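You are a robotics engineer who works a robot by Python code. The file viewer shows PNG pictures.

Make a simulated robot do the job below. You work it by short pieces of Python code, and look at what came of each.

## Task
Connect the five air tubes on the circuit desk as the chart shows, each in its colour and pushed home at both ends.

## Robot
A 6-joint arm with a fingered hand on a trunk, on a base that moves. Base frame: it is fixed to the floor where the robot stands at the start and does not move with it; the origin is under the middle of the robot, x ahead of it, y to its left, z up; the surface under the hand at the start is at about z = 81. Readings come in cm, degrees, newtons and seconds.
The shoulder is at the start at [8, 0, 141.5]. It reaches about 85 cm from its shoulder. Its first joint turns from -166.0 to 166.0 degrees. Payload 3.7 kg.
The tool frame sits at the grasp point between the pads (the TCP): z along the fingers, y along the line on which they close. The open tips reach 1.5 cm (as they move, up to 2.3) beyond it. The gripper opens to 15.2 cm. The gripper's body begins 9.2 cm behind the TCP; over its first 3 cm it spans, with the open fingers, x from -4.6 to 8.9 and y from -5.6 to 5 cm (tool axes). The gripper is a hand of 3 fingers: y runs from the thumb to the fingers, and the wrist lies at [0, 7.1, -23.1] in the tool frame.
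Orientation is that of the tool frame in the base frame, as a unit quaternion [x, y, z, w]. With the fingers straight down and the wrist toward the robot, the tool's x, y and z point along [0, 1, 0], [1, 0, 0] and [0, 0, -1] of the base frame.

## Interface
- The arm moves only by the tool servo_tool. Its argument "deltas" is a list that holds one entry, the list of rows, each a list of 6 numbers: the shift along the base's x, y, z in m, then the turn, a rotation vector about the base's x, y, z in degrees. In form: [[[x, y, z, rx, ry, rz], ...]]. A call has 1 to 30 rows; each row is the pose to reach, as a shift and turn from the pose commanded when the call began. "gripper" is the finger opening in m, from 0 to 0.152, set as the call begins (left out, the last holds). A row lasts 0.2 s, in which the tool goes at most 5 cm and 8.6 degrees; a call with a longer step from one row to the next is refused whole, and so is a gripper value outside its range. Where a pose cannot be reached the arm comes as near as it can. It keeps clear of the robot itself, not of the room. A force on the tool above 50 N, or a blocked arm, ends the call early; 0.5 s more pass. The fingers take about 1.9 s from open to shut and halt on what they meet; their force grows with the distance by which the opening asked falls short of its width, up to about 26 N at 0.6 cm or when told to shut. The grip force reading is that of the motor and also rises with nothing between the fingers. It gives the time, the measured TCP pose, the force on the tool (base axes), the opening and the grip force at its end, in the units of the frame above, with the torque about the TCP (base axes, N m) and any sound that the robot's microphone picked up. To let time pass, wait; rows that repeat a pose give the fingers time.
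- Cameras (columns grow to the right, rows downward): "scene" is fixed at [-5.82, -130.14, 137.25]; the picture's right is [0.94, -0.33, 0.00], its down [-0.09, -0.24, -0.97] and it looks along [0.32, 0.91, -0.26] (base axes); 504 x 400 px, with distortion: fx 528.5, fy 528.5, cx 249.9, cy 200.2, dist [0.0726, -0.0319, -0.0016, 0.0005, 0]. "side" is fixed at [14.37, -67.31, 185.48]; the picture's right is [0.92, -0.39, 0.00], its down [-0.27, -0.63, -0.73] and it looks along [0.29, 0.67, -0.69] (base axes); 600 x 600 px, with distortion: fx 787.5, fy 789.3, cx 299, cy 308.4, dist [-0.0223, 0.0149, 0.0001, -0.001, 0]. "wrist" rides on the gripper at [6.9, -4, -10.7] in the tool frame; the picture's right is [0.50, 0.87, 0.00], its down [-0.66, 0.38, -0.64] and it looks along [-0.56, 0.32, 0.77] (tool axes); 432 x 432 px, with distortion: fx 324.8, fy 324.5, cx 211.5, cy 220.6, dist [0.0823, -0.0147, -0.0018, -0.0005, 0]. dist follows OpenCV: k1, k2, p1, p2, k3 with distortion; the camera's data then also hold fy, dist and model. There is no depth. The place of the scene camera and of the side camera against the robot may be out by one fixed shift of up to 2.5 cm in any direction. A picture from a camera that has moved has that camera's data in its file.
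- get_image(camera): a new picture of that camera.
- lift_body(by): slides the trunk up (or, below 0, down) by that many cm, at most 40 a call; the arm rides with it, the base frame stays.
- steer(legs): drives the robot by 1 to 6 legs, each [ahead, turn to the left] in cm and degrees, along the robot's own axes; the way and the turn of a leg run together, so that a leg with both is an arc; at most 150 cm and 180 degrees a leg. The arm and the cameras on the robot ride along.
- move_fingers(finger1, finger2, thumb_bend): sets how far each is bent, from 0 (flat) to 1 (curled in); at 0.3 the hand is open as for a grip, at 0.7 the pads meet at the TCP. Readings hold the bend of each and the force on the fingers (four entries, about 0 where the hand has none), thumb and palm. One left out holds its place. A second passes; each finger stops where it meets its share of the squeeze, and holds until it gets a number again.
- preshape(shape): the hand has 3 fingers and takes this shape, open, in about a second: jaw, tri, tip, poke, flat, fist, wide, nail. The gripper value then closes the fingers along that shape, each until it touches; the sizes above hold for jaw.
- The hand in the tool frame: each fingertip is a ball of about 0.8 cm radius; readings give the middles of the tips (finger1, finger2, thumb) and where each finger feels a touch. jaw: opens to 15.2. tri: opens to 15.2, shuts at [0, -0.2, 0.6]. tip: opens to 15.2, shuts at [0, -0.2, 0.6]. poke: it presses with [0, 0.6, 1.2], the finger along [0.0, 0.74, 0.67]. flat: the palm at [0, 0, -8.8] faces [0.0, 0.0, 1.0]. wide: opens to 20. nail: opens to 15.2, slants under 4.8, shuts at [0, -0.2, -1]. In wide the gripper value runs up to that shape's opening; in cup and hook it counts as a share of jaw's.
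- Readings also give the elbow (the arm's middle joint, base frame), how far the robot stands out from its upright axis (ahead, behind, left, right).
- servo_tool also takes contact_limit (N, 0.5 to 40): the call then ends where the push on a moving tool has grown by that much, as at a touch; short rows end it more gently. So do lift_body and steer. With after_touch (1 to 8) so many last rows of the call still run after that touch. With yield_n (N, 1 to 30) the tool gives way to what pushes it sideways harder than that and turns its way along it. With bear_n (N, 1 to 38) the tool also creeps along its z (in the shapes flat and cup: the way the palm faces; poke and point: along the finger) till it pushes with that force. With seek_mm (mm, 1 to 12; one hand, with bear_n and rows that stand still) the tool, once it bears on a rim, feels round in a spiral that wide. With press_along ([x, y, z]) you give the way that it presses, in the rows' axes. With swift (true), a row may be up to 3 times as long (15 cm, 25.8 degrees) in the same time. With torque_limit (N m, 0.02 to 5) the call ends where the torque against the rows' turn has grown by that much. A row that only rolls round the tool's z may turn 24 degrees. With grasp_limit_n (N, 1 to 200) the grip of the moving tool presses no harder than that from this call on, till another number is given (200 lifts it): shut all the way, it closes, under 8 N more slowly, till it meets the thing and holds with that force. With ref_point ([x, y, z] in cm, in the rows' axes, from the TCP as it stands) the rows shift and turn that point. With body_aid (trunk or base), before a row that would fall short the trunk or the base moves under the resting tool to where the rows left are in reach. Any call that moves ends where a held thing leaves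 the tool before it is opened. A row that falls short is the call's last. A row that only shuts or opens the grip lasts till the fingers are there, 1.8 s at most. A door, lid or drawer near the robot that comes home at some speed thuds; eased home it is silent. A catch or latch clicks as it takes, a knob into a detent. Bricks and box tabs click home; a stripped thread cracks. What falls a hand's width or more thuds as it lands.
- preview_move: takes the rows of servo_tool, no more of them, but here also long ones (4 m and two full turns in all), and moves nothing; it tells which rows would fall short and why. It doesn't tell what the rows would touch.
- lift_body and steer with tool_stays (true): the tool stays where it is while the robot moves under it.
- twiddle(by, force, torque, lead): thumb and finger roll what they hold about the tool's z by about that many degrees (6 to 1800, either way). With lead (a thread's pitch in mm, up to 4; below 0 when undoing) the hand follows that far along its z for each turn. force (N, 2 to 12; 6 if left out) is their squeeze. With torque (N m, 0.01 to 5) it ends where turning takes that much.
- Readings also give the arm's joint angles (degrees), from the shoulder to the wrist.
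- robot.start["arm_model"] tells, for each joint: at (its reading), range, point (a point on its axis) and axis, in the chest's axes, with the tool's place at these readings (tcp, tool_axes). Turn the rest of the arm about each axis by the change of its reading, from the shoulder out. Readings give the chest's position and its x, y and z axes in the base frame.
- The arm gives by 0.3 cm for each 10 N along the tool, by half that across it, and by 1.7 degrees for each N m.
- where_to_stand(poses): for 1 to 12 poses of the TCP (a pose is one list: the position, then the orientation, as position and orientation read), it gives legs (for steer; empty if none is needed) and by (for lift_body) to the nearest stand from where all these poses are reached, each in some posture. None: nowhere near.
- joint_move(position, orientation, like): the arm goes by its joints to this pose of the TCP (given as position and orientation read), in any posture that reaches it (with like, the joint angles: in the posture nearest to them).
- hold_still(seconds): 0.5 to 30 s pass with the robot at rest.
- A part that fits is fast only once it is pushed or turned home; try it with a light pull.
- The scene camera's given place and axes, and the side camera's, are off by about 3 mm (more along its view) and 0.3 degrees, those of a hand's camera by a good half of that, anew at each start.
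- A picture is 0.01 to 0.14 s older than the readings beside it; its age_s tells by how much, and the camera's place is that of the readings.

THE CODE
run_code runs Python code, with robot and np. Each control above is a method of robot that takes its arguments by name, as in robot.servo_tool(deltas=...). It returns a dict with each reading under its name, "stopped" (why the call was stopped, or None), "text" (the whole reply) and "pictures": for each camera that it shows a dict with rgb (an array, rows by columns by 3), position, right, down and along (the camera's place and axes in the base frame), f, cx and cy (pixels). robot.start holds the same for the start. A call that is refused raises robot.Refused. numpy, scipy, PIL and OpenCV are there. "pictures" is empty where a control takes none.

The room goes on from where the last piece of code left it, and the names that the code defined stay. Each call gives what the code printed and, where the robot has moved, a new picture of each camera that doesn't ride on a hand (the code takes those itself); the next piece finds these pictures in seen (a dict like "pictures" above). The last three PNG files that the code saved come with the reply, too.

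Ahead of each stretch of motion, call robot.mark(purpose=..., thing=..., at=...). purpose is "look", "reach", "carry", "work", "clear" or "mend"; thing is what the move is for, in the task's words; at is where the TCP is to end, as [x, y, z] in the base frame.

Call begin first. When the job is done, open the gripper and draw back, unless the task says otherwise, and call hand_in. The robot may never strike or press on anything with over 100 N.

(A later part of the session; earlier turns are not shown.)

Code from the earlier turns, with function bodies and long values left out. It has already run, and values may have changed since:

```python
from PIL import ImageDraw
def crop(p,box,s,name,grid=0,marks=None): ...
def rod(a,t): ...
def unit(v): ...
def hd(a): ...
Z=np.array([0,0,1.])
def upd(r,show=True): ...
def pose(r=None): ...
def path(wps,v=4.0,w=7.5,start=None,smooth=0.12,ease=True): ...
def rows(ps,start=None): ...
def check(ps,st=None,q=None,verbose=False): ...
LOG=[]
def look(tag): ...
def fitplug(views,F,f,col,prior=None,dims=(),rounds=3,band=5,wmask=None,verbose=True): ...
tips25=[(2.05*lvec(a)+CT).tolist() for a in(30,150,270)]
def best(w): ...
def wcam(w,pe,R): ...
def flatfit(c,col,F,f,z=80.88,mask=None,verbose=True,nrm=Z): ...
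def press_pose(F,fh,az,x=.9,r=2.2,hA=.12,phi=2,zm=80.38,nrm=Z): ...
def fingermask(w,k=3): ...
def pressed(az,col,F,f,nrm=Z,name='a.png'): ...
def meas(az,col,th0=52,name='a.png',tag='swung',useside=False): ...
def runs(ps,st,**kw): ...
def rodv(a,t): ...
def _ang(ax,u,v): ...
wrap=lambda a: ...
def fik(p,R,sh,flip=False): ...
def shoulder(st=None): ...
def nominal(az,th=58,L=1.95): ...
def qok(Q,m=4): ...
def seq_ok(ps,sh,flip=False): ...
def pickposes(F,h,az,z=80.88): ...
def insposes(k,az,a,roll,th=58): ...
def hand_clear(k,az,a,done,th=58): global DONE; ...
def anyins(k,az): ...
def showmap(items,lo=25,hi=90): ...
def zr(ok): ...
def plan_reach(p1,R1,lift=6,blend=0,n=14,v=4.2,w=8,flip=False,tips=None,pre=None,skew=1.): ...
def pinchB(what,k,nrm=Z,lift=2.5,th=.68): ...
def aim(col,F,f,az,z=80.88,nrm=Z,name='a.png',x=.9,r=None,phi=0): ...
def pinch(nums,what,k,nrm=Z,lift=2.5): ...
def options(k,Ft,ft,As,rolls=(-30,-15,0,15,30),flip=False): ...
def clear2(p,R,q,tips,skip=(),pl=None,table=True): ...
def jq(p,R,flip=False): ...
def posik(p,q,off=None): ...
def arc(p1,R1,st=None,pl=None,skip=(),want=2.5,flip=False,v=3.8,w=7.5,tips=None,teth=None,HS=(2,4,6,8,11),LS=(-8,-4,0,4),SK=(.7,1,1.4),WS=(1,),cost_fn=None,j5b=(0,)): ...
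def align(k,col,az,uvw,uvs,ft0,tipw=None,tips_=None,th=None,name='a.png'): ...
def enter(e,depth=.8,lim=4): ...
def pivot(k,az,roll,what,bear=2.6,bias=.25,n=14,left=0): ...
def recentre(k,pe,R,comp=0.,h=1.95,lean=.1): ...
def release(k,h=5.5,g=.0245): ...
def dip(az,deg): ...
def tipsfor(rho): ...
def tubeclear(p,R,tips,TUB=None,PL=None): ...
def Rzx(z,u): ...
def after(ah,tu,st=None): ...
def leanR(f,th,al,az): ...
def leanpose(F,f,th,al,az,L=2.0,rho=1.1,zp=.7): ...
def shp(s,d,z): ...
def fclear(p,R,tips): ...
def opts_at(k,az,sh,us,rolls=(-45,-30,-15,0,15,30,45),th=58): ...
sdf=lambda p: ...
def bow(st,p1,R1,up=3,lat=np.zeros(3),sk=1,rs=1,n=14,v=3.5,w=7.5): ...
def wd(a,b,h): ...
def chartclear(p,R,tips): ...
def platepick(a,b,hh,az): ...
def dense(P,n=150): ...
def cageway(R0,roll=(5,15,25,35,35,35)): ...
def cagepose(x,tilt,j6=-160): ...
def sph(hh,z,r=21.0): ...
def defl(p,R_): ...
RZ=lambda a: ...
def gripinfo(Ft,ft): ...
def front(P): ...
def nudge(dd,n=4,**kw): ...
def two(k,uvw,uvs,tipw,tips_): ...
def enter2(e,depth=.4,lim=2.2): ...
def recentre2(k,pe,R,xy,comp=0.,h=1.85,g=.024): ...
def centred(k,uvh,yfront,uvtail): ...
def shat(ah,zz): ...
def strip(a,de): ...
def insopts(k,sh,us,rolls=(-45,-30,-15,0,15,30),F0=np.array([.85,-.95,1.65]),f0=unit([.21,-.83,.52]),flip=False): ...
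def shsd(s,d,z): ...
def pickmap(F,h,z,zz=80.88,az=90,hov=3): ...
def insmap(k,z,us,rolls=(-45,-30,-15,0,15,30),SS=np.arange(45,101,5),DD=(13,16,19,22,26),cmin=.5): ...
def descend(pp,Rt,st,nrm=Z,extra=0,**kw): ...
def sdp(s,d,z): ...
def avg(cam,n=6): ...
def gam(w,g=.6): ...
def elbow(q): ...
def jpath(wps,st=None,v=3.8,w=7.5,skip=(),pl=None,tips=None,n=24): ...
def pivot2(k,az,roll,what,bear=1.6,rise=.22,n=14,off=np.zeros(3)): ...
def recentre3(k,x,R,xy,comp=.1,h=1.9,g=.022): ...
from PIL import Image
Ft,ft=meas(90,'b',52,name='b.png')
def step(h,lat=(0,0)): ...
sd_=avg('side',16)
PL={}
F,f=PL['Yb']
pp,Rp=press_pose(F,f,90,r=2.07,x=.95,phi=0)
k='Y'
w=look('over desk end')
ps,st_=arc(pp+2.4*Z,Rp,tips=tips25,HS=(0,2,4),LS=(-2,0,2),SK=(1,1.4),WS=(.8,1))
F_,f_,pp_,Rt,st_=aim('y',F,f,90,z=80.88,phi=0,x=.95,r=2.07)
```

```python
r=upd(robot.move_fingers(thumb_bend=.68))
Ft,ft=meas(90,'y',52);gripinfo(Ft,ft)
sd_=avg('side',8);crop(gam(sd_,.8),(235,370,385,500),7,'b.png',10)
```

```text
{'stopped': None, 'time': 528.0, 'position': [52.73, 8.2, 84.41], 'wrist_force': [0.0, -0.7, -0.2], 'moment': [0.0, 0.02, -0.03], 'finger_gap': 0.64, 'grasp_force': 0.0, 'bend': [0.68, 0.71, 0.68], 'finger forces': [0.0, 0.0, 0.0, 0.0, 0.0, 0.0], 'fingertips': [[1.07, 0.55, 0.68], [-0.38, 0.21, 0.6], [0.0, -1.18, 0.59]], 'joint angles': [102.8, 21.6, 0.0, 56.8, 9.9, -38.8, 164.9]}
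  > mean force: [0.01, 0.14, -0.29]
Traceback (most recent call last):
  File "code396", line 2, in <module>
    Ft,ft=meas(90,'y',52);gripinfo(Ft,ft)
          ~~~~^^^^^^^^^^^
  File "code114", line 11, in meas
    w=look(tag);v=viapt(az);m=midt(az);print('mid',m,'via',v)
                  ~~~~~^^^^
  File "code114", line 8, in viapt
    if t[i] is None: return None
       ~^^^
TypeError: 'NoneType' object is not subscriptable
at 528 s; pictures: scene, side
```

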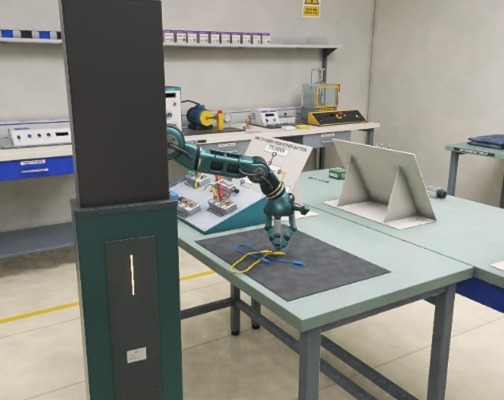

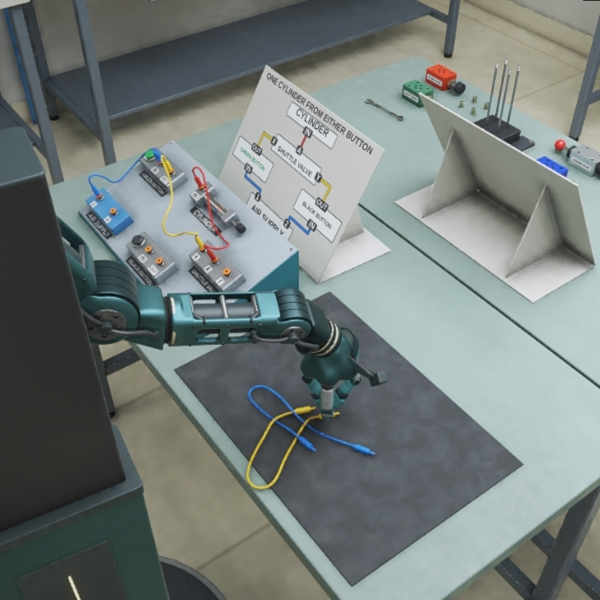

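```python
idx=[i for i,l in enumerate(LOG) if l['tag']=='lifted']
ims=[]
for i in idx:
    nxt=LOG[i+1] if i+1<len(LOG) else None
    print(i,np.round(LOG[i]['tcp'][0],0),LOG[i]['tips'],'->',nxt['tag'] if nxt else None,nxt['tips'] if nxt else None)
idx=idx[-12:]
W_=Image.new('RGB',(6*330,4*330))
for j,i in enumerate(idx):
    for m in (0,1):
        if i+m<len(LOG):
            im=crop(gam(LOG[i+m],.75),(160,135,270,245),3,None);ImageDraw.Draw(im).text((5,5),str(i+m)+LOG[i+m]['tag'],fill=(255,255,255));W_.paste(im,((j%6)*330,(j//6*2+m)*330))
W_.save('a.png')
w=look('dropped');crop(gam(w,.8),(100,80,330,310),4,'b.png',20)
```

```text
21 [56. 21. 84.] [[1.78, 0.99, 0.88], [-1.72, 0.99, 0.65], [-0.01, -0.12, 0.09]] -> held [[1.78, 0.99, 0.88], [-1.72, 0.99, 0.65], [-0.03, -0.13, 0.22]]
27 [56. 21. 84.] [[1.21, 0.7, 0.76], [-1.99, 1.04, 0.74], [0.06, -1.23, 0.69]] -> swung [[1.21, 0.7, 0.76], [-1.76, 0.95, 0.85], [0.07, -1.37, 0.59]]
53 [60. 24. 85.] [[1.99, 1.13, 0.69], [-0.79, 0.47, 0.44], [0.02, -1.41, 0.72]] -> swung [[1.43, 0.83, 0.77], [-0.7, 0.39, 0.39], [0.02, -1.55, 0.75]]
67 [37. 65. 89.] [[1.12, 0.6, 0.78], [-1.01, 0.48, 0.97], [0.03, -2.05, 0.62]] -> swung [[1.01, 0.59, 0.74], [-1.12, 0.63, 0.99], [0.02, -0.82, 0.5]]
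83 [49. 29. 85.] [[1.09, 0.51, 0.79], [-1.12, 0.54, 0.89], [0.1, -2.11, 0.57]] -> swung [[0.94, 0.6, 0.68], [-1.0, 0.69, 0.64], [0.06, -1.77, 0.85]]
92 [49. 29. 85.] [[1.27, 0.65, 0.66], [-0.9, 0.51, 0.6], [0.0, -2.15, 0.56]] -> swung [[1.48, 0.85, 0.82], [-0.84, 0.41, 0.58], [-0.02, -1.36, 0.6]]
106 [54. 29. 85.] [[1.86, 1.15, 0.7], [-0.96, 0.52, 0.68], [0.0, -1.33, 0.76]] -> yawed [[1.86, 1.15, 0.7], [-0.91, 0.48, 0.67], [-0.01, -1.69, 0.58]]
111 [54. 30. 85.] [[1.76, 0.98, 0.74], [-0.6, 0.34, 0.35], [-0.03, -1.6, 0.74]] -> swung [[1.3, 0.75, 0.67], [-0.51, 0.21, 0.29], [-0.01, -1.68, 0.82]]
146 [49. 30. 84.] [[1.28, 0.63, 0.76], [-0.81, 0.47, 0.61], [-0.11, -2.01, 0.58]] -> swung [[1.33, 0.79, 0.84], [-0.81, 0.47, 0.61], [0.0, -1.53, 0.84]]
154 [48. 29. 84.] [[1.45, 0.85, 0.62], [-0.75, 0.42, 0.63], [0.03, -2.1, 0.54]] -> swung [[1.45, 0.85, 0.62], [-0.75, 0.42, 0.63], [0.03, -2.1, 0.54]]
170 [44. 11. 84.] [[1.58, 0.94, 0.76], [-0.27, 0.18, 0.33], [0.0, -2.09, 0.61]] -> lifted2 [[1.58, 0.94, 0.76], [-0.27, 0.18, 0.33], [0.0, -2.09, 0.61]]
177 [44. 11. 84.] [[1.28, 0.69, 0.78], [-0.84, 0.46, 0.65], [-0.02, -2.02, 0.65]] -> swung [[1.3, 0.7, 0.64], [-0.93, 0.49, 0.81], [0.04, -1.23, 0.74]]
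197 [28. 50. 84.] [[1.27, 0.8, 0.84], [-0.91, 0.53, 0.76], [0.02, -2.09, 0.61]] -> swung [[1.27, 0.8, 0.84], [-0.9, 0.42, 0.55], [0.07, -1.47, 0.53]]
220 [29. 92. 84.] [[1.29, 0.65, 0.72], [-0.84, 0.48, 0.74], [0.11, -2.01, 0.67]] -> swung [[1.3, 0.65, 0.78], [-0.84, 0.48, 0.74], [0.01, -0.58, 0.39]]
240 [53.  8. 84.] [[1.2, 0.71, 0.73], [-1.04, 0.62, 0.7], [-0.02, -2.16, 0.72]] -> swung [[1.07, 0.55, 0.68], [-0.38, 0.21, 0.6], [0.0, -1.18, 0.59]]
at 528 s; pictures: a.png, b.png
```

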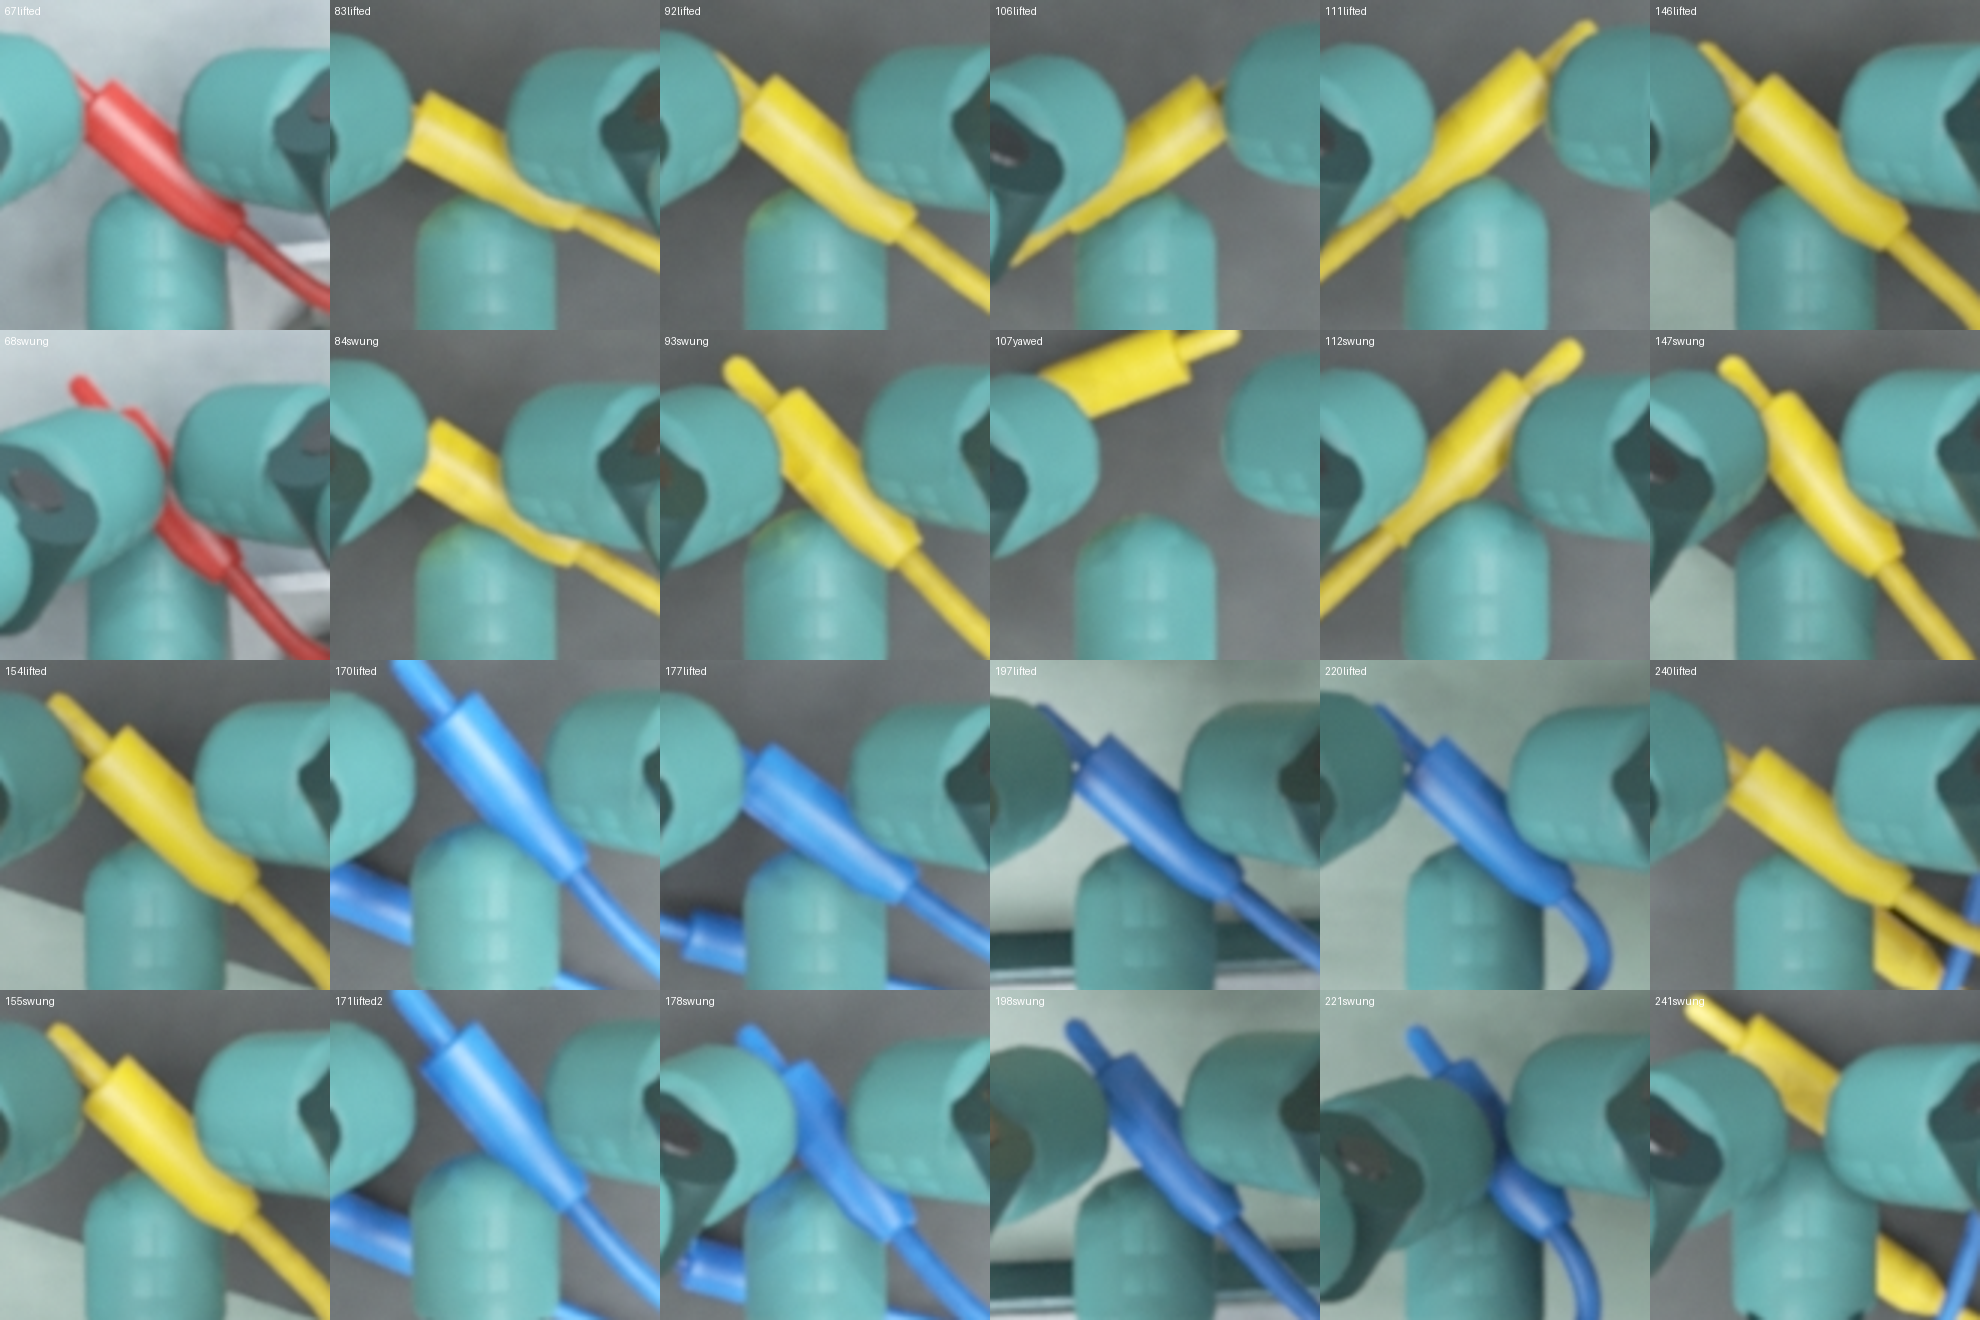

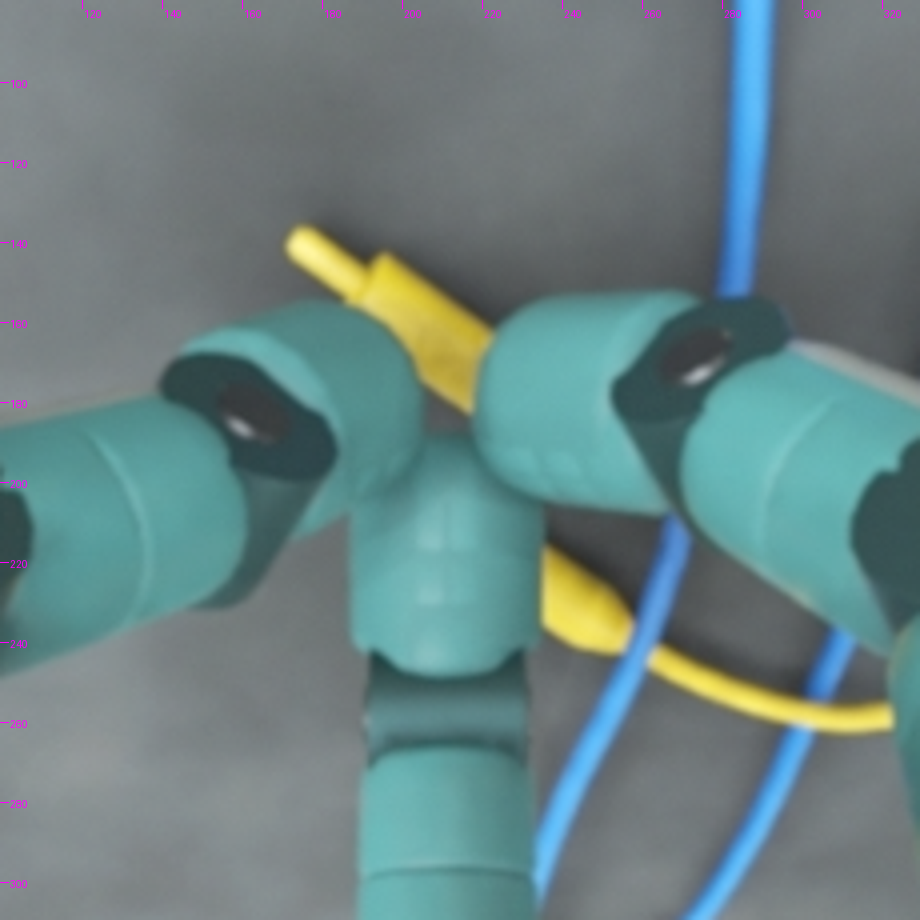

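```python
for i,l in enumerate(LOG):
    if l['tag'] in('nose pressed','pinched') and i>80: print(i,l['tag'],np.round(l['tcp'][0],2),np.round(best(l)[0],2) if i>230 else '',l['tips'])
robot.mark(purpose='mend',thing='second yellow tube, first plug',at=pp_.tolist())
r=upd(robot.servo_tool(deltas=[[[0,0,0,0,0,0]]],gripper=.0245,grasp_limit_n=22))
F_,f_,pp_,Rt,st_=aim('y',F_+np.array([-.1,.1,0]),hd(5),90,z=80.88,phi=0,x=.95,r=2.07)
print(F_,f_,fik(pp_,Rt,shoulder()[None]).round())
sd_=avg('side',8);crop(gam(sd_,.8),(255,390,355,460),11,'b.png',10)
```

```text
81 nose pressed [49.38 28.69 81.97]  [[1.81, 1.06, 0.72], [-1.75, 1.09, 0.6], [0.1, -2.11, 0.57]]
82 pinched [49.56 28.85 82.14]  [[1.13, 0.63, 0.91], [-1.01, 0.53, 0.78], [0.1, -2.11, 0.57]]
90 nose pressed [49.27 28.51 82.02]  [[1.79, 1.03, 0.61], [-1.77, 1.03, 0.69], [0.0, -2.15, 0.56]]
91 pinched [49.26 28.48 82.07]  [[1.23, 0.69, 0.69], [-1.06, 0.54, 0.66], [0.0, -2.15, 0.56]]
104 nose pressed [54.38 28.98 82.33]  [[1.76, 0.97, 0.58], [-1.81, 1.01, 0.66], [-0.01, -2.03, 0.6]]
105 pinched [54.14 29.   82.38]  [[1.75, 1.11, 0.59], [-0.96, 0.52, 0.68], [0.0, -1.33, 0.76]]
109 nose pressed [54.2  29.62 82.34]  [[1.81, 1.0, 0.54], [-1.7, 0.95, 0.6], [0.03, -2.03, 0.61]]
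110 pinched [54.15 29.56 82.32]  [[1.77, 1.12, 0.68], [-0.8, 0.55, 0.43], [-0.08, -1.49, 0.57]]
122 pinched [49.73 74.46 92.41]  [[1.42, 0.81, 0.78], [-1.54, 0.85, 0.76], [-0.03, -1.43, 0.64]]
123 pinched [49.66 74.66 92.4 ]  [[1.49, 0.79, 0.78], [-1.54, 0.85, 0.76], [-0.14, -0.95, 0.36]]
144 nose pressed [49.33 29.87 81.94]  [[1.71, 1.02, 0.59], [-1.66, 0.95, 0.56], [0.02, -1.97, 0.69]]
145 pinched [49.32 29.71 81.97]  [[1.12, 0.7, 0.7], [-1.02, 0.54, 0.69], [0.0, -2.08, 0.65]]
152 nose pressed [48.53 28.76 81.94]  [[1.86, 1.03, 0.63], [-1.81, 1.06, 0.62], [0.0, -2.03, 0.57]]
153 pinched [48.44 28.8  82.  ]  [[1.23, 0.7, 0.7], [-0.85, 0.48, 0.64], [0.03, -2.1, 0.54]]
168 nose pressed [43.63 10.68 82.15]  [[1.78, 0.98, 0.63], [-1.81, 1.03, 0.62], [0.02, -2.12, 0.58]]
169 pinched [43.82 10.52 82.16]  [[1.2, 0.65, 0.71], [-0.92, 0.49, 0.58], [-0.03, -2.16, 0.73]]
175 nose pressed [44.42 11.5  82.04]  [[1.81, 1.04, 0.57], [-1.65, 1.1, 0.6], [0.0, -2.09, 0.61]]
176 pinched [44.33 11.3  82.04]  [[1.15, 0.68, 0.69], [-1.1, 0.65, 0.83], [-0.02, -2.12, 0.69]]
195 nose pressed [28.16 49.78 81.69]  [[1.63, 0.96, 0.65], [-1.73, 0.96, 0.57], [0.02, -2.09, 0.61]]
196 pinched [28.18 49.8  81.69]  [[1.11, 0.67, 0.7], [-1.0, 0.64, 0.8], [0.02, -2.09, 0.61]]
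218 nose pressed [29.13 92.18 81.63]  [[1.76, 0.98, 0.58], [-1.8, 0.99, 0.55], [-0.02, -2.02, 0.65]]
219 pinched [29.23 92.33 81.69]  [[1.24, 0.71, 0.7], [-0.91, 0.65, 0.79], [-0.02, -2.13, 0.75]]
238 nose pressed [52.67  8.25 81.96] [52.66  8.24 81.93] [[1.83, 1.0, 0.59], [-1.74, 0.97, 0.63], [-0.01, -2.09, 0.63]]
239 pinched [52.66  8.3  82.06] [52.62  8.37 82.  ] [[1.04, 0.7, 0.61], [-0.96, 0.66, 0.8], [-0.01, -2.09, 0.63]]
{'stopped': None, 'time': 528.6, 'position': [52.73, 8.19, 84.41], 'wrist_force': [0.7, -0.9, 0.8], 'moment': [0.01, -0.01, 0.01], 'finger_gap': 2.14, 'grasp_force': 0.2, 'bend': [0.64, 0.64, 0.64], 'finger forces': [0.0, 0.0, 0.0, 0.0, 0.0, 0.0], 'fingertips': [[1.71, 0.94, 0.59], [-1.64, 0.93, 0.58], [0.02, -2.01, 0.73]], 'joint angles': [102.8, 21.6, 0.0, 56.8, 9.9, -38.8, 164.9]}
  > mean force: [-0.11, 0.06, -0.12]
  > joints allow a turn about the tool's z of: [0.0, -60.0]
F [53.87  8.36 80.88] f [ 98.58 -16.76  -0.18] head -9.7 rms 0.53 {}
shift [ 0.13  0.26 -2.25] turn [  0.02   0.24 -10.8 ]
[53.87  8.36 80.88] [ 0.99 -0.17  0.  ] [[   6.   24.   47.   -4.  -32. -174.]]
at 529 s; pictures: scene, side, a.png, b.png
```

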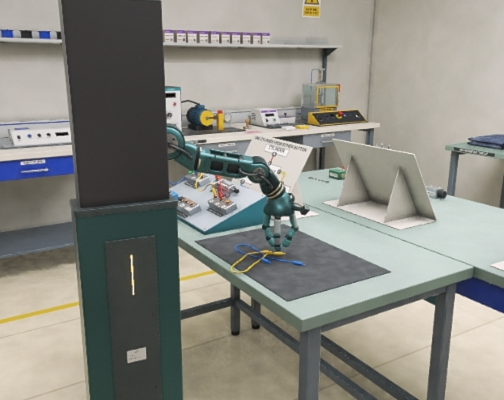

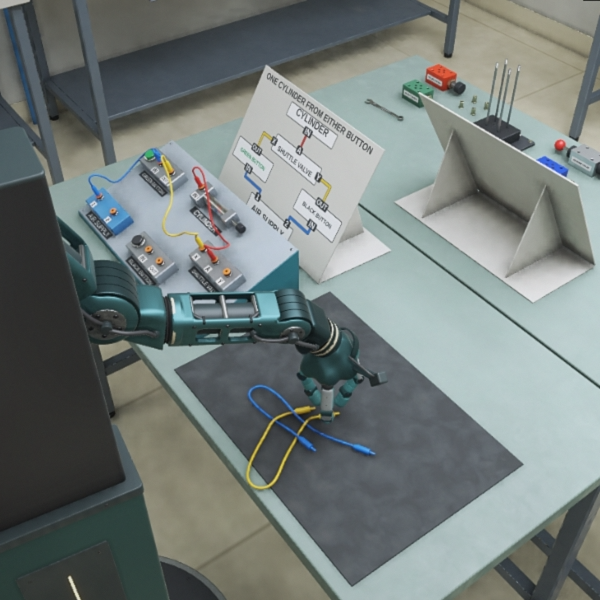

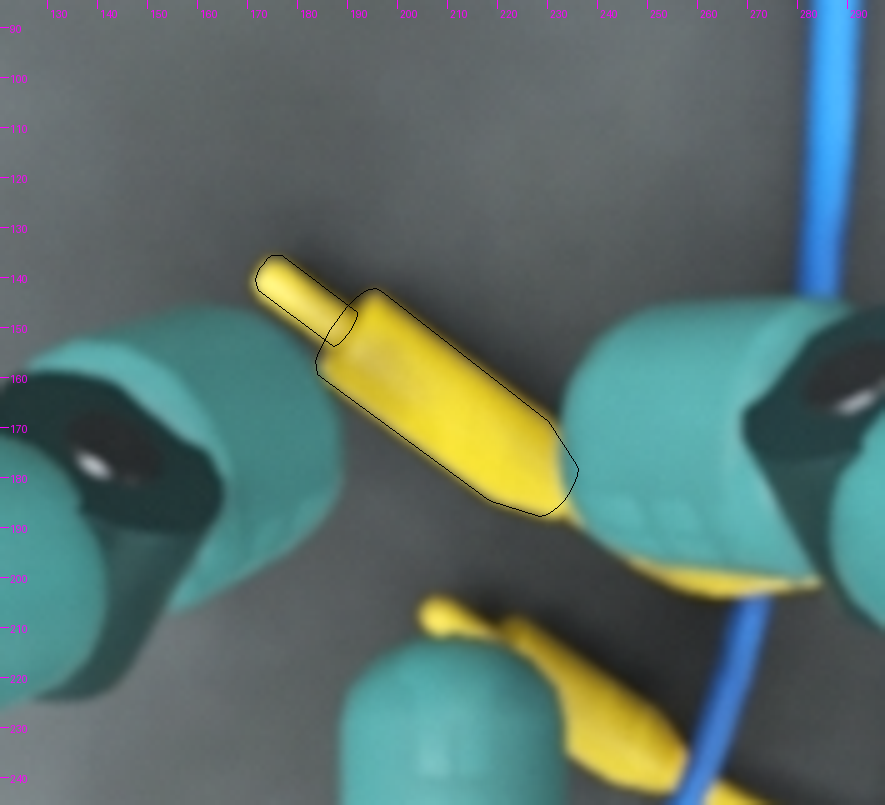

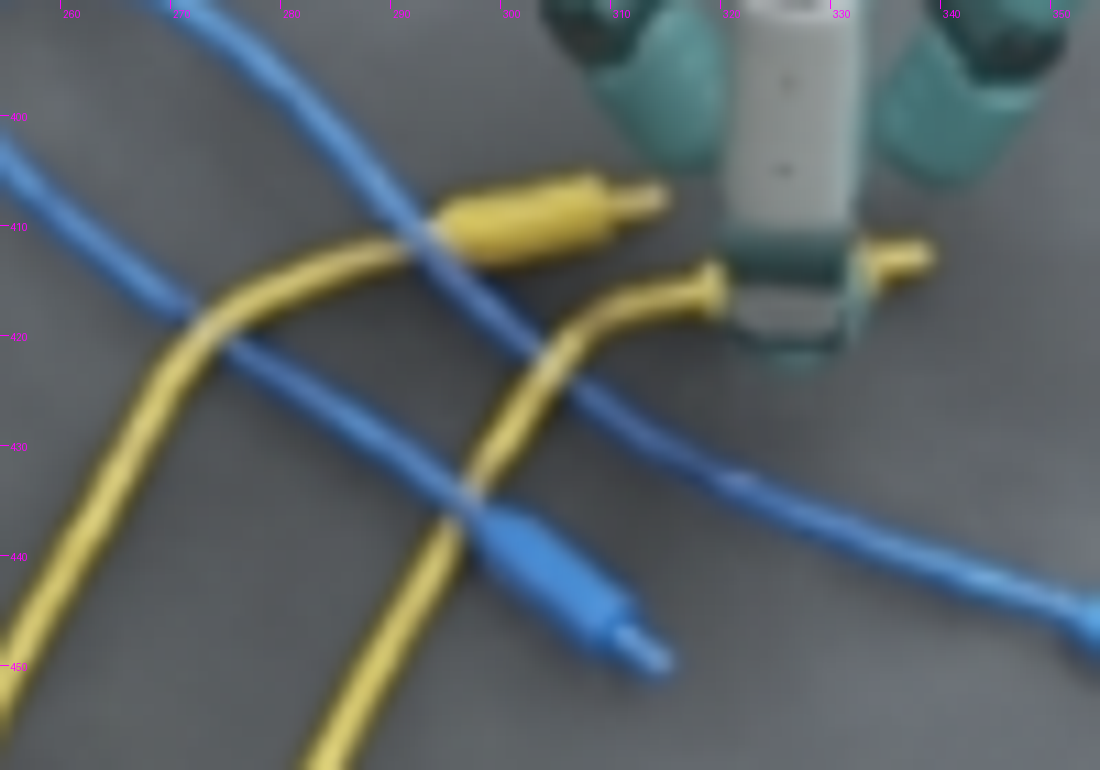

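```python
r=upd(robot.move_fingers(finger1=.638,finger2=.651,thumb_bend=.638),False);print(r['fingertips'])
fh=hd(-1.5);tn=F_+.95*f_+.10*np.cross(Z,fh)
pp_,Rt=press_pose(tn-.95*fh,fh,90,x=.95,r=2.07,phi=0)
print(fik(pp_-.3*Z,Rt,shoulder()[None]).round(),fik(pp_+1.5*Z,Rt,shoulder()[None]).round(),[np.round(pp_+Rt@t,2) for t in np.array(r['fingertips'])])
w=look('hover');st_=best(w);cw=wcam(w,*st_)
Fa,fa=flatfit(cw,'y',PL['Ya'][0],PL['Ya'][1],80.88,fingermask(w));print(Fa+.96*fa)
```

```text
[[1.88, 1.06, 0.69], [-1.59, 0.91, 0.56], [-0.05, -1.98, 0.67]]
[[  8.  25.  46.   8. -31. 168.]] [[  8.  22.  54.   7. -37. 170.]] [array([51.63,  6.5 , 81.44]), array([51.87,  9.97, 81.57]), array([54.72,  8.35, 81.46])]
F [50.53 10.95 80.88] f [ 98.37 -17.96  -0.16] head -10.3 rms 0.83 {}
[51.48 10.78 80.88]
at 529 s; pictures: scene, side
```

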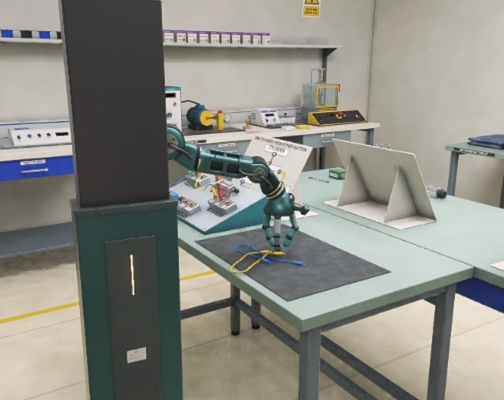

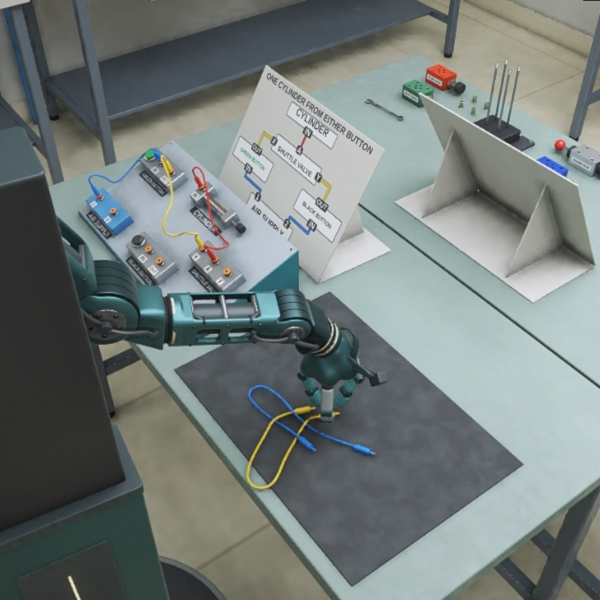

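```python
robot.mark(purpose='mend',thing='second yellow tube, first plug',at=pp_.tolist())
r=descend(pp_,Rt,st_)
pressed(90,'y',F_,f_)
```

```text
{'stopped': "stopped in row 8: the force on the tool changed by as much as was asked; the commanded pose now lies on the row's line, as far along as the tool got", 'time': 531.9, 'position': [52.89, 8.13, 81.96], 'wrist_force': [0.4, 0.0, 3.0], 'moment': [-0.01, -0.02, 0.0], 'finger_gap': 2.1, 'grasp_force': 1.7, 'bend': [0.63, 0.65, 0.65], 'finger forces': [0.0, 0.1, 0.1, 0.1, 2.9, 0.0], 'fingertips': [[1.88, 1.09, 0.58], [-1.59, 0.91, 0.56], [-0.05, -1.98, 0.67]], 'joint angles': [102.4, 24.5, 0.0, 46.0, 8.4, -30.6, 167.6]}
  > touch: [-, -, [-0.09, -1.8, 1.25]]
  > joints allow a turn about the tool's z of: [0.0, -50.0]
  > stopped in row 8: the force on the tool changed by as much as was asked; the commanded pose now lies on the row's line, as far along as the tool got
moved 0.08 -0.28 yaw 10.9
  ahead -1.84 left -2.15 h 1.01
  ahead -2.16 left 1.31 h 1.04
  ahead 0.92 left 0.20 h 0.95
at 532 s; pictures: scene, side, a.png
```

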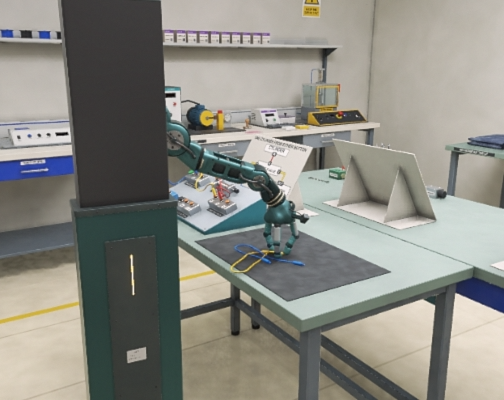

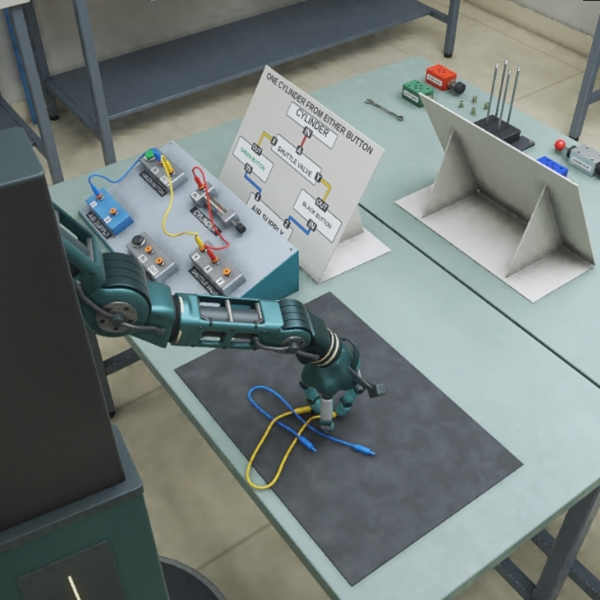

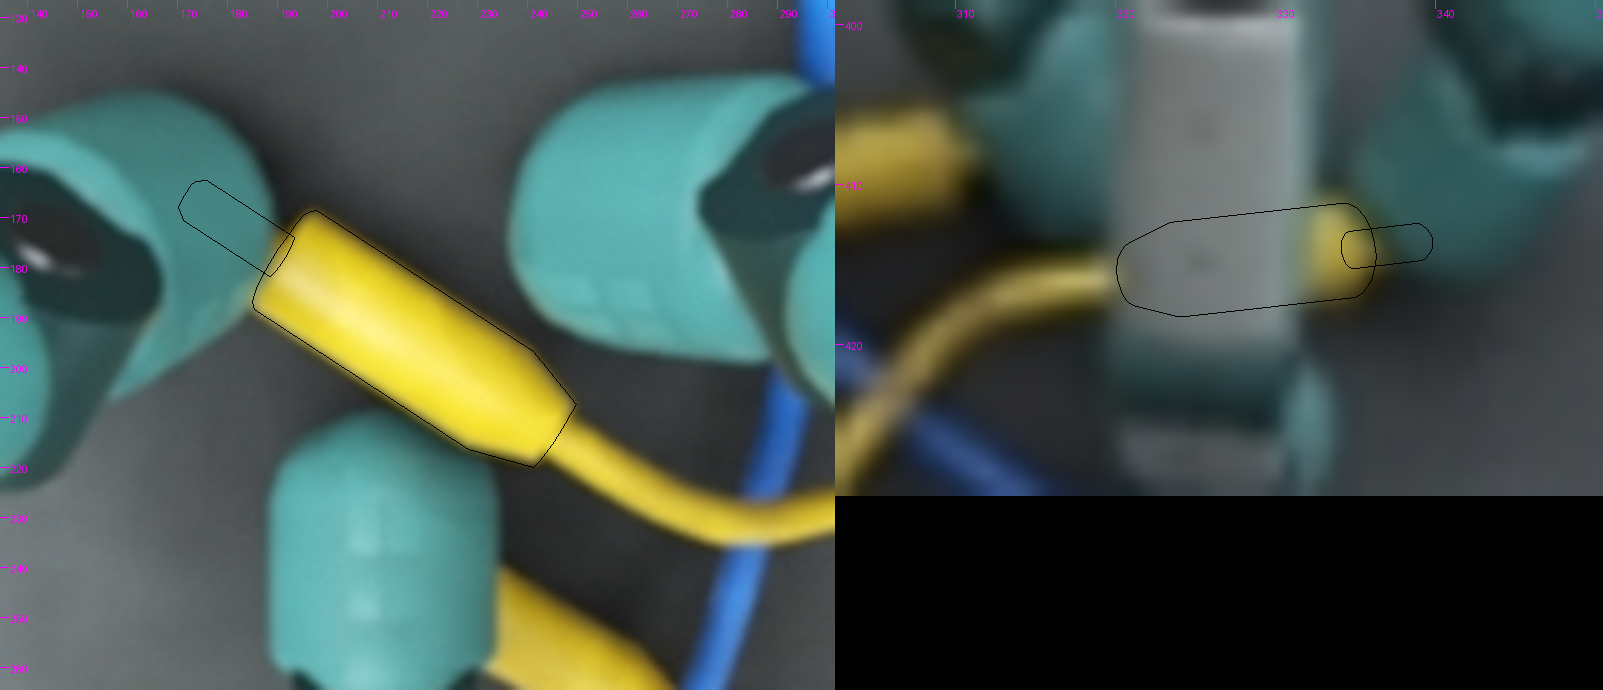

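```python
def tailfit(w,col,Fg_,fg_):
    pe,R=best(w);c=wcam(w,pe,R);out=[]
    for pit in (5,12,19,26):
        f0=unit(fg_*np.cos(np.radians(pit))-Z*np.sin(np.radians(pit)))
        Fx,fx_=fitplug([c],Fg_,f0,col,lambda F_,f_:np.r_[[((F_-Fg_)[2])/.05]*20,[(f_-f0)[2]/.005]*20],wmask=[fingermask(w)],verbose=True)
    Fx,fx_=fitplug([c],Fg_,unit(fg_-.3*Z),col,lambda F_,f_:np.r_[[((F_-Fg_)[2])/.1]*5],wmask=[fingermask(w)],verbose=True)
    print('tool',R.T@(Fx-pe),R.T@fx_,'at pinch',R.T@(Fx-1.85*fx_-pe))
tailfit(LOG[-1],'y',F_,f_)
print('first try');tailfit(LOG[238],'y',np.array([53.62,8.31,80.88]),hd(1))
for i in (144,152,175):
    l=LOG[i];pe,R=best(l);Fq=pe+R@np.array([0,-1.1,1.1]);Fq[2]=80.88;print(i);tailfit(l,'y' if i<160 else 'b',Fq,-R[:,1])
```

```text
F [53.9   7.97 81.13] f [ 98.91 -11.8   -8.82] head -6.8 rms 0.78 {}
F [53.91  8.04 80.98] f [ 97.67  -5.09 -20.86] head -3.0 rms 0.64 {}
F [53.9   8.07 80.94] f [ 94.51   1.95 -32.62] head 1.2 rms 0.57 {}
F [53.9   8.08 80.92] f [ 89.41   9.   -43.88] head 5.7 rms 0.51 {}
F [53.9   7.92 81.23] f [ 71.64  24.23 -65.43] head 18.7 rms 0.43 {}
tool [ 0.17 -1.04  0.81] [-0.26 -0.71  0.66] at pinch [ 0.65  0.26 -0.41]
first try
F [53.8   8.13 81.32] f [99.5  -4.62 -8.82] head -2.7 rms 0.98 {}
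F [53.77  8.25 81.11] f [ 97.78   2.17 -20.85] head 1.3 rms 0.71 {}
F [53.73  8.33 80.97] f [ 94.06   9.33 -32.63] head 5.7 rms 0.58 {}
F [53.7   8.36 80.93] f [ 88.38  16.24 -43.88] head 10.4 rms 0.52 {}
F [53.72  8.18 81.27] f [ 70.72  29.75 -64.14] head 22.8 rms 0.42 {}
tool [ 0.09 -1.06  0.67] [-0.28 -0.71  0.65] at pinch [ 0.61  0.26 -0.53]
144
F [50.32 30.28 81.  ] f [95.34 29.   -8.32] head 16.9 rms 0.76 {}
F [50.38 30.32 80.95] f [ 91.56  34.65 -20.39] head 20.7 rms 0.68 {}
F [50.42 30.35 80.93] f [ 85.78  40.06 -32.19] head 25.0 rms 0.62 {}
F [50.41 30.36 80.91] f [ 78.3   44.45 -43.52] head 29.6 rms 0.57 {}
F [50.46 30.22 81.21] f [ 50.83  51.62 -68.93] head 45.4 rms 0.48 {}
tool [ 0.17 -1.15  0.73] [-0.25 -0.68  0.69] at pinch [ 0.63  0.1  -0.55]
152
F [49.51 28.81 81.01] f [99.2  -9.16 -8.64] head -5.3 rms 0.73 {}
F [49.6  28.83 80.96] f [ 97.8   -2.75 -20.69] head -1.6 rms 0.64 {}
F [49.64 28.84 80.93] f [ 94.51   3.74 -32.46] head 2.3 rms 0.58 {}
F [49.62 28.86 80.91] f [ 89.34  10.27 -43.74] head 6.6 rms 0.53 {}
F [49.62 28.75 81.15] f [ 67.85  26.23 -68.62] head 21.1 rms 0.43 {}
tool [ 0.22 -1.13  0.78] [-0.18 -0.7   0.69] at pinch [ 0.57  0.17 -0.49]
175
F [44.52 12.87 81.78] f [-13.26  98.76  -8.39] head 97.6 rms 1.79 {}
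F [44.37 12.81 81.5 ] f [-19.77  95.86 -20.47] head 101.7 rms 1.45 {}
F [44.24 12.71 81.25] f [-25.68  91.09 -32.29] head 105.7 rms 1.2 {}
F [44.16 12.62 81.07] f [-31.09  84.45 -43.61] head 110.2 rms 1.08 {}
F [44.55 12.78 81.83] f [-45.64  46.09 -76.11] head 134.7 rms 0.93 {}
tool [ 0.52 -1.22  0.15] [-0.32 -0.56  0.77] at pinch [ 1.12 -0.19 -1.27]
at 532 s; pictures: none, as the robot has not moved
```

```python
r=pinch(dict(finger1=.685,finger2=.712),'second yellow tube, first plug, to SHUTTLE Y',k,lift=1.7)
```

```text
{'stopped': None, 'time': 533.5, 'position': [52.71, 8.16, 82.12], 'wrist_force': [-0.6, -0.7, 6.0], 'moment': [-0.11, 0.1, 0.0], 'finger_gap': 1.79, 'grasp_force': 12.5, 'bend': [0.65, 0.71, 0.63], 'finger forces': [15.7, 8.4, 0.1, 0.1, 0.2, 0.1], 'fingertips': [[1.35, 0.82, 0.91], [-0.66, 0.36, 0.61], [0.0, -2.12, 0.52]], 'joint angles': [102.3, 24.5, 0.0, 46.4, 7.9, -31.2, 168.1]}
  > mean force: [-1.8, -1.01, 5.45]
  > touch: [[1.07, 0.8, 1.3], [-0.11, 0.55, 0.72], -]
{'stopped': None, 'time': 534.9, 'position': [52.7, 8.23, 83.71], 'wrist_force': [-1.1, -0.2, 0.1], 'moment': [-0.01, 0.0, 0.02], 'finger_gap': 1.7, 'grasp_force': 3.9, 'bend': [0.66, 0.68, 0.63], 'finger forces': [3.5, 3.3, 0.1, 0.0, 1.0, 0.0], 'fingertips': [[1.15, 0.68, 0.8], [-0.97, 0.68, 0.67], [0.01, -2.15, 0.7]], 'joint angles': [102.2, 22.3, 0.0, 54.0, 7.0, -36.5, 169.3]}
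  > touch: [[0.6, 0.63, 0.78], [-0.43, 0.51, 0.75], [0.2, -1.56, 0.98]]
  > joints allow a turn about the tool's z of: [0.0, -60.0]
at 535 s; pictures: scene, side, b.png
```

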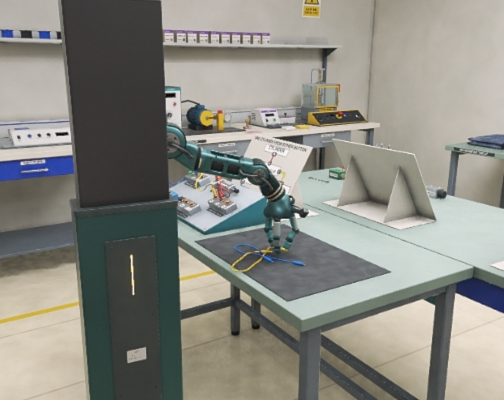

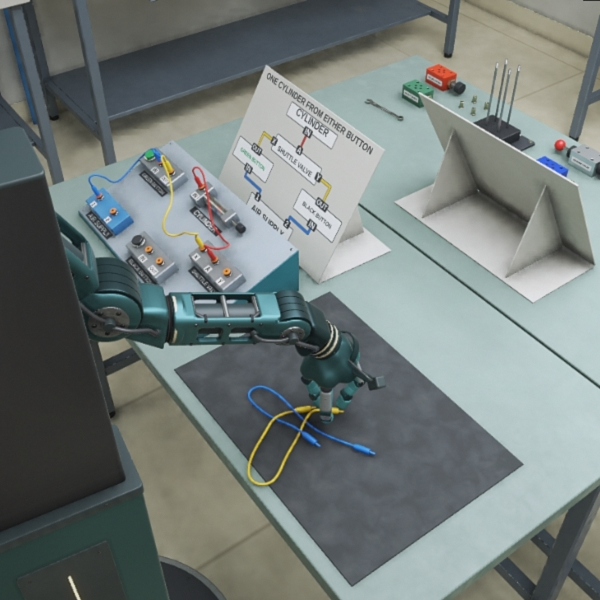

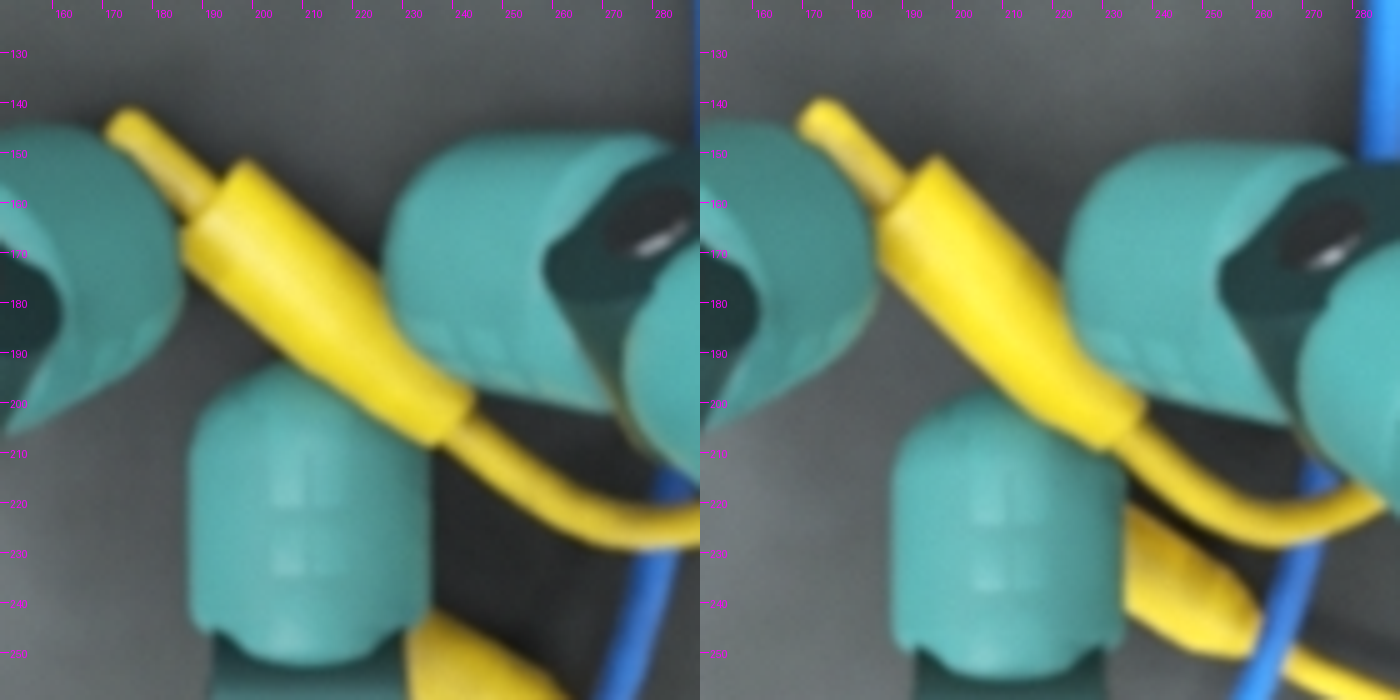

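```python
p0,R0=pose();R1=rod([0,0,1],np.radians(20))@R0;p1=np.array([p0[0]+2.2,p0[1]+.2,82.3])
ps=path([(np.r_[p0[:2]*.3+p1[:2]*.7,83.4],rod([0,0,1],np.radians(15))@R0),(p1,R1)],v=1.2,w=6)
check(ps)
robot.mark(purpose='mend',thing='second yellow tube, first plug: set down to grip anew',at=p1.tolist())
r=upd(robot.servo_tool(deltas=[rows(ps)]))
r=upd(robot.servo_tool(deltas=[[[0,0,h/100,0,0,0] for h in (0,0,.1,.7,1.6,2.1)]],gripper=.0245,grasp_limit_n=22))
pe,R=pose()
F_,f_,pp_,Rt,st_=aim('y',np.r_[(pe+R@np.array([.4,-1.5,0]))[:2],80.88],hd(10),90,z=80.88,phi=3,x=.95,r=2.07)
print(F_,f_,fik(pp_,Rt,shoulder()[None]).round(),[np.round(pp_+Rt@t,2) for t in np.array(tips25)])
```

```text
rows 6 worst 0.01 maxstep 10.0 min [102.  22.  31.   7. -36. 126.] max [105.  33.  54.  35. -33. 169.] end [105.  33.  31.  35. -33. 126.]
{'stopped': None, 'time': 536.7, 'position': [55.0, 8.5, 82.19], 'wrist_force': [-0.5, -0.5, 0.8], 'moment': [-0.01, 0.0, -0.02], 'finger_gap': 1.67, 'grasp_force': 4.3, 'bend': [0.66, 0.68, 0.62], 'finger forces': [4.5, 4.4, 0.0, 0.0, 0.2, 0.1], 'fingertips': [[1.2, 0.75, 0.84], [-0.97, 0.68, 0.67], [0.13, -2.18, 0.5]], 'joint angles': [104.8, 33.8, 0.0, 29.5, 36.4, -31.9, 125.2]}
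  > touch: [[0.64, 0.57, 0.8], [-0.31, 0.47, 0.79], -]
  > joints allow a turn about the tool's z of: [20.0, -10.0]
{'stopped': None, 'time': 538.2, 'position': [54.93, 8.5, 84.24], 'wrist_force': [0.4, 0.1, -0.1], 'moment': [0.03, 0.01, 0.0], 'finger_gap': 2.54, 'grasp_force': 0.2, 'bend': [0.63, 0.63, 0.63], 'finger forces': [0.0, 0.0, 0.0, 0.0, 0.0, 0.0], 'fingertips': [[1.81, 1.12, 0.66], [-1.8, 1.01, 0.73], [0.04, -2.06, 0.61]], 'joint angles': [104.8, 29.5, 0.0, 42.5, 29.7, -39.3, 133.5]}
  > joints allow a turn about the tool's z of: [20.0, -30.0]
F [56.54  8.29 80.88] f [99.6  -8.96 -0.5 ] head -5.1 rms 0.67 {}
shift [ 0.44 -0.18 -2.16] turn [  0.1   -2.7  -23.55]
[56.54  8.29 80.88] [ 1.   -0.09  0.  ] [[  7.  29.  37.   3. -23. 177.]] [array([54.25,  6.71, 81.35]), array([54.56, 10.25, 81.35]), array([57.46,  8.2 , 81.51])]
at 538 s; pictures: scene, side, a.png
```

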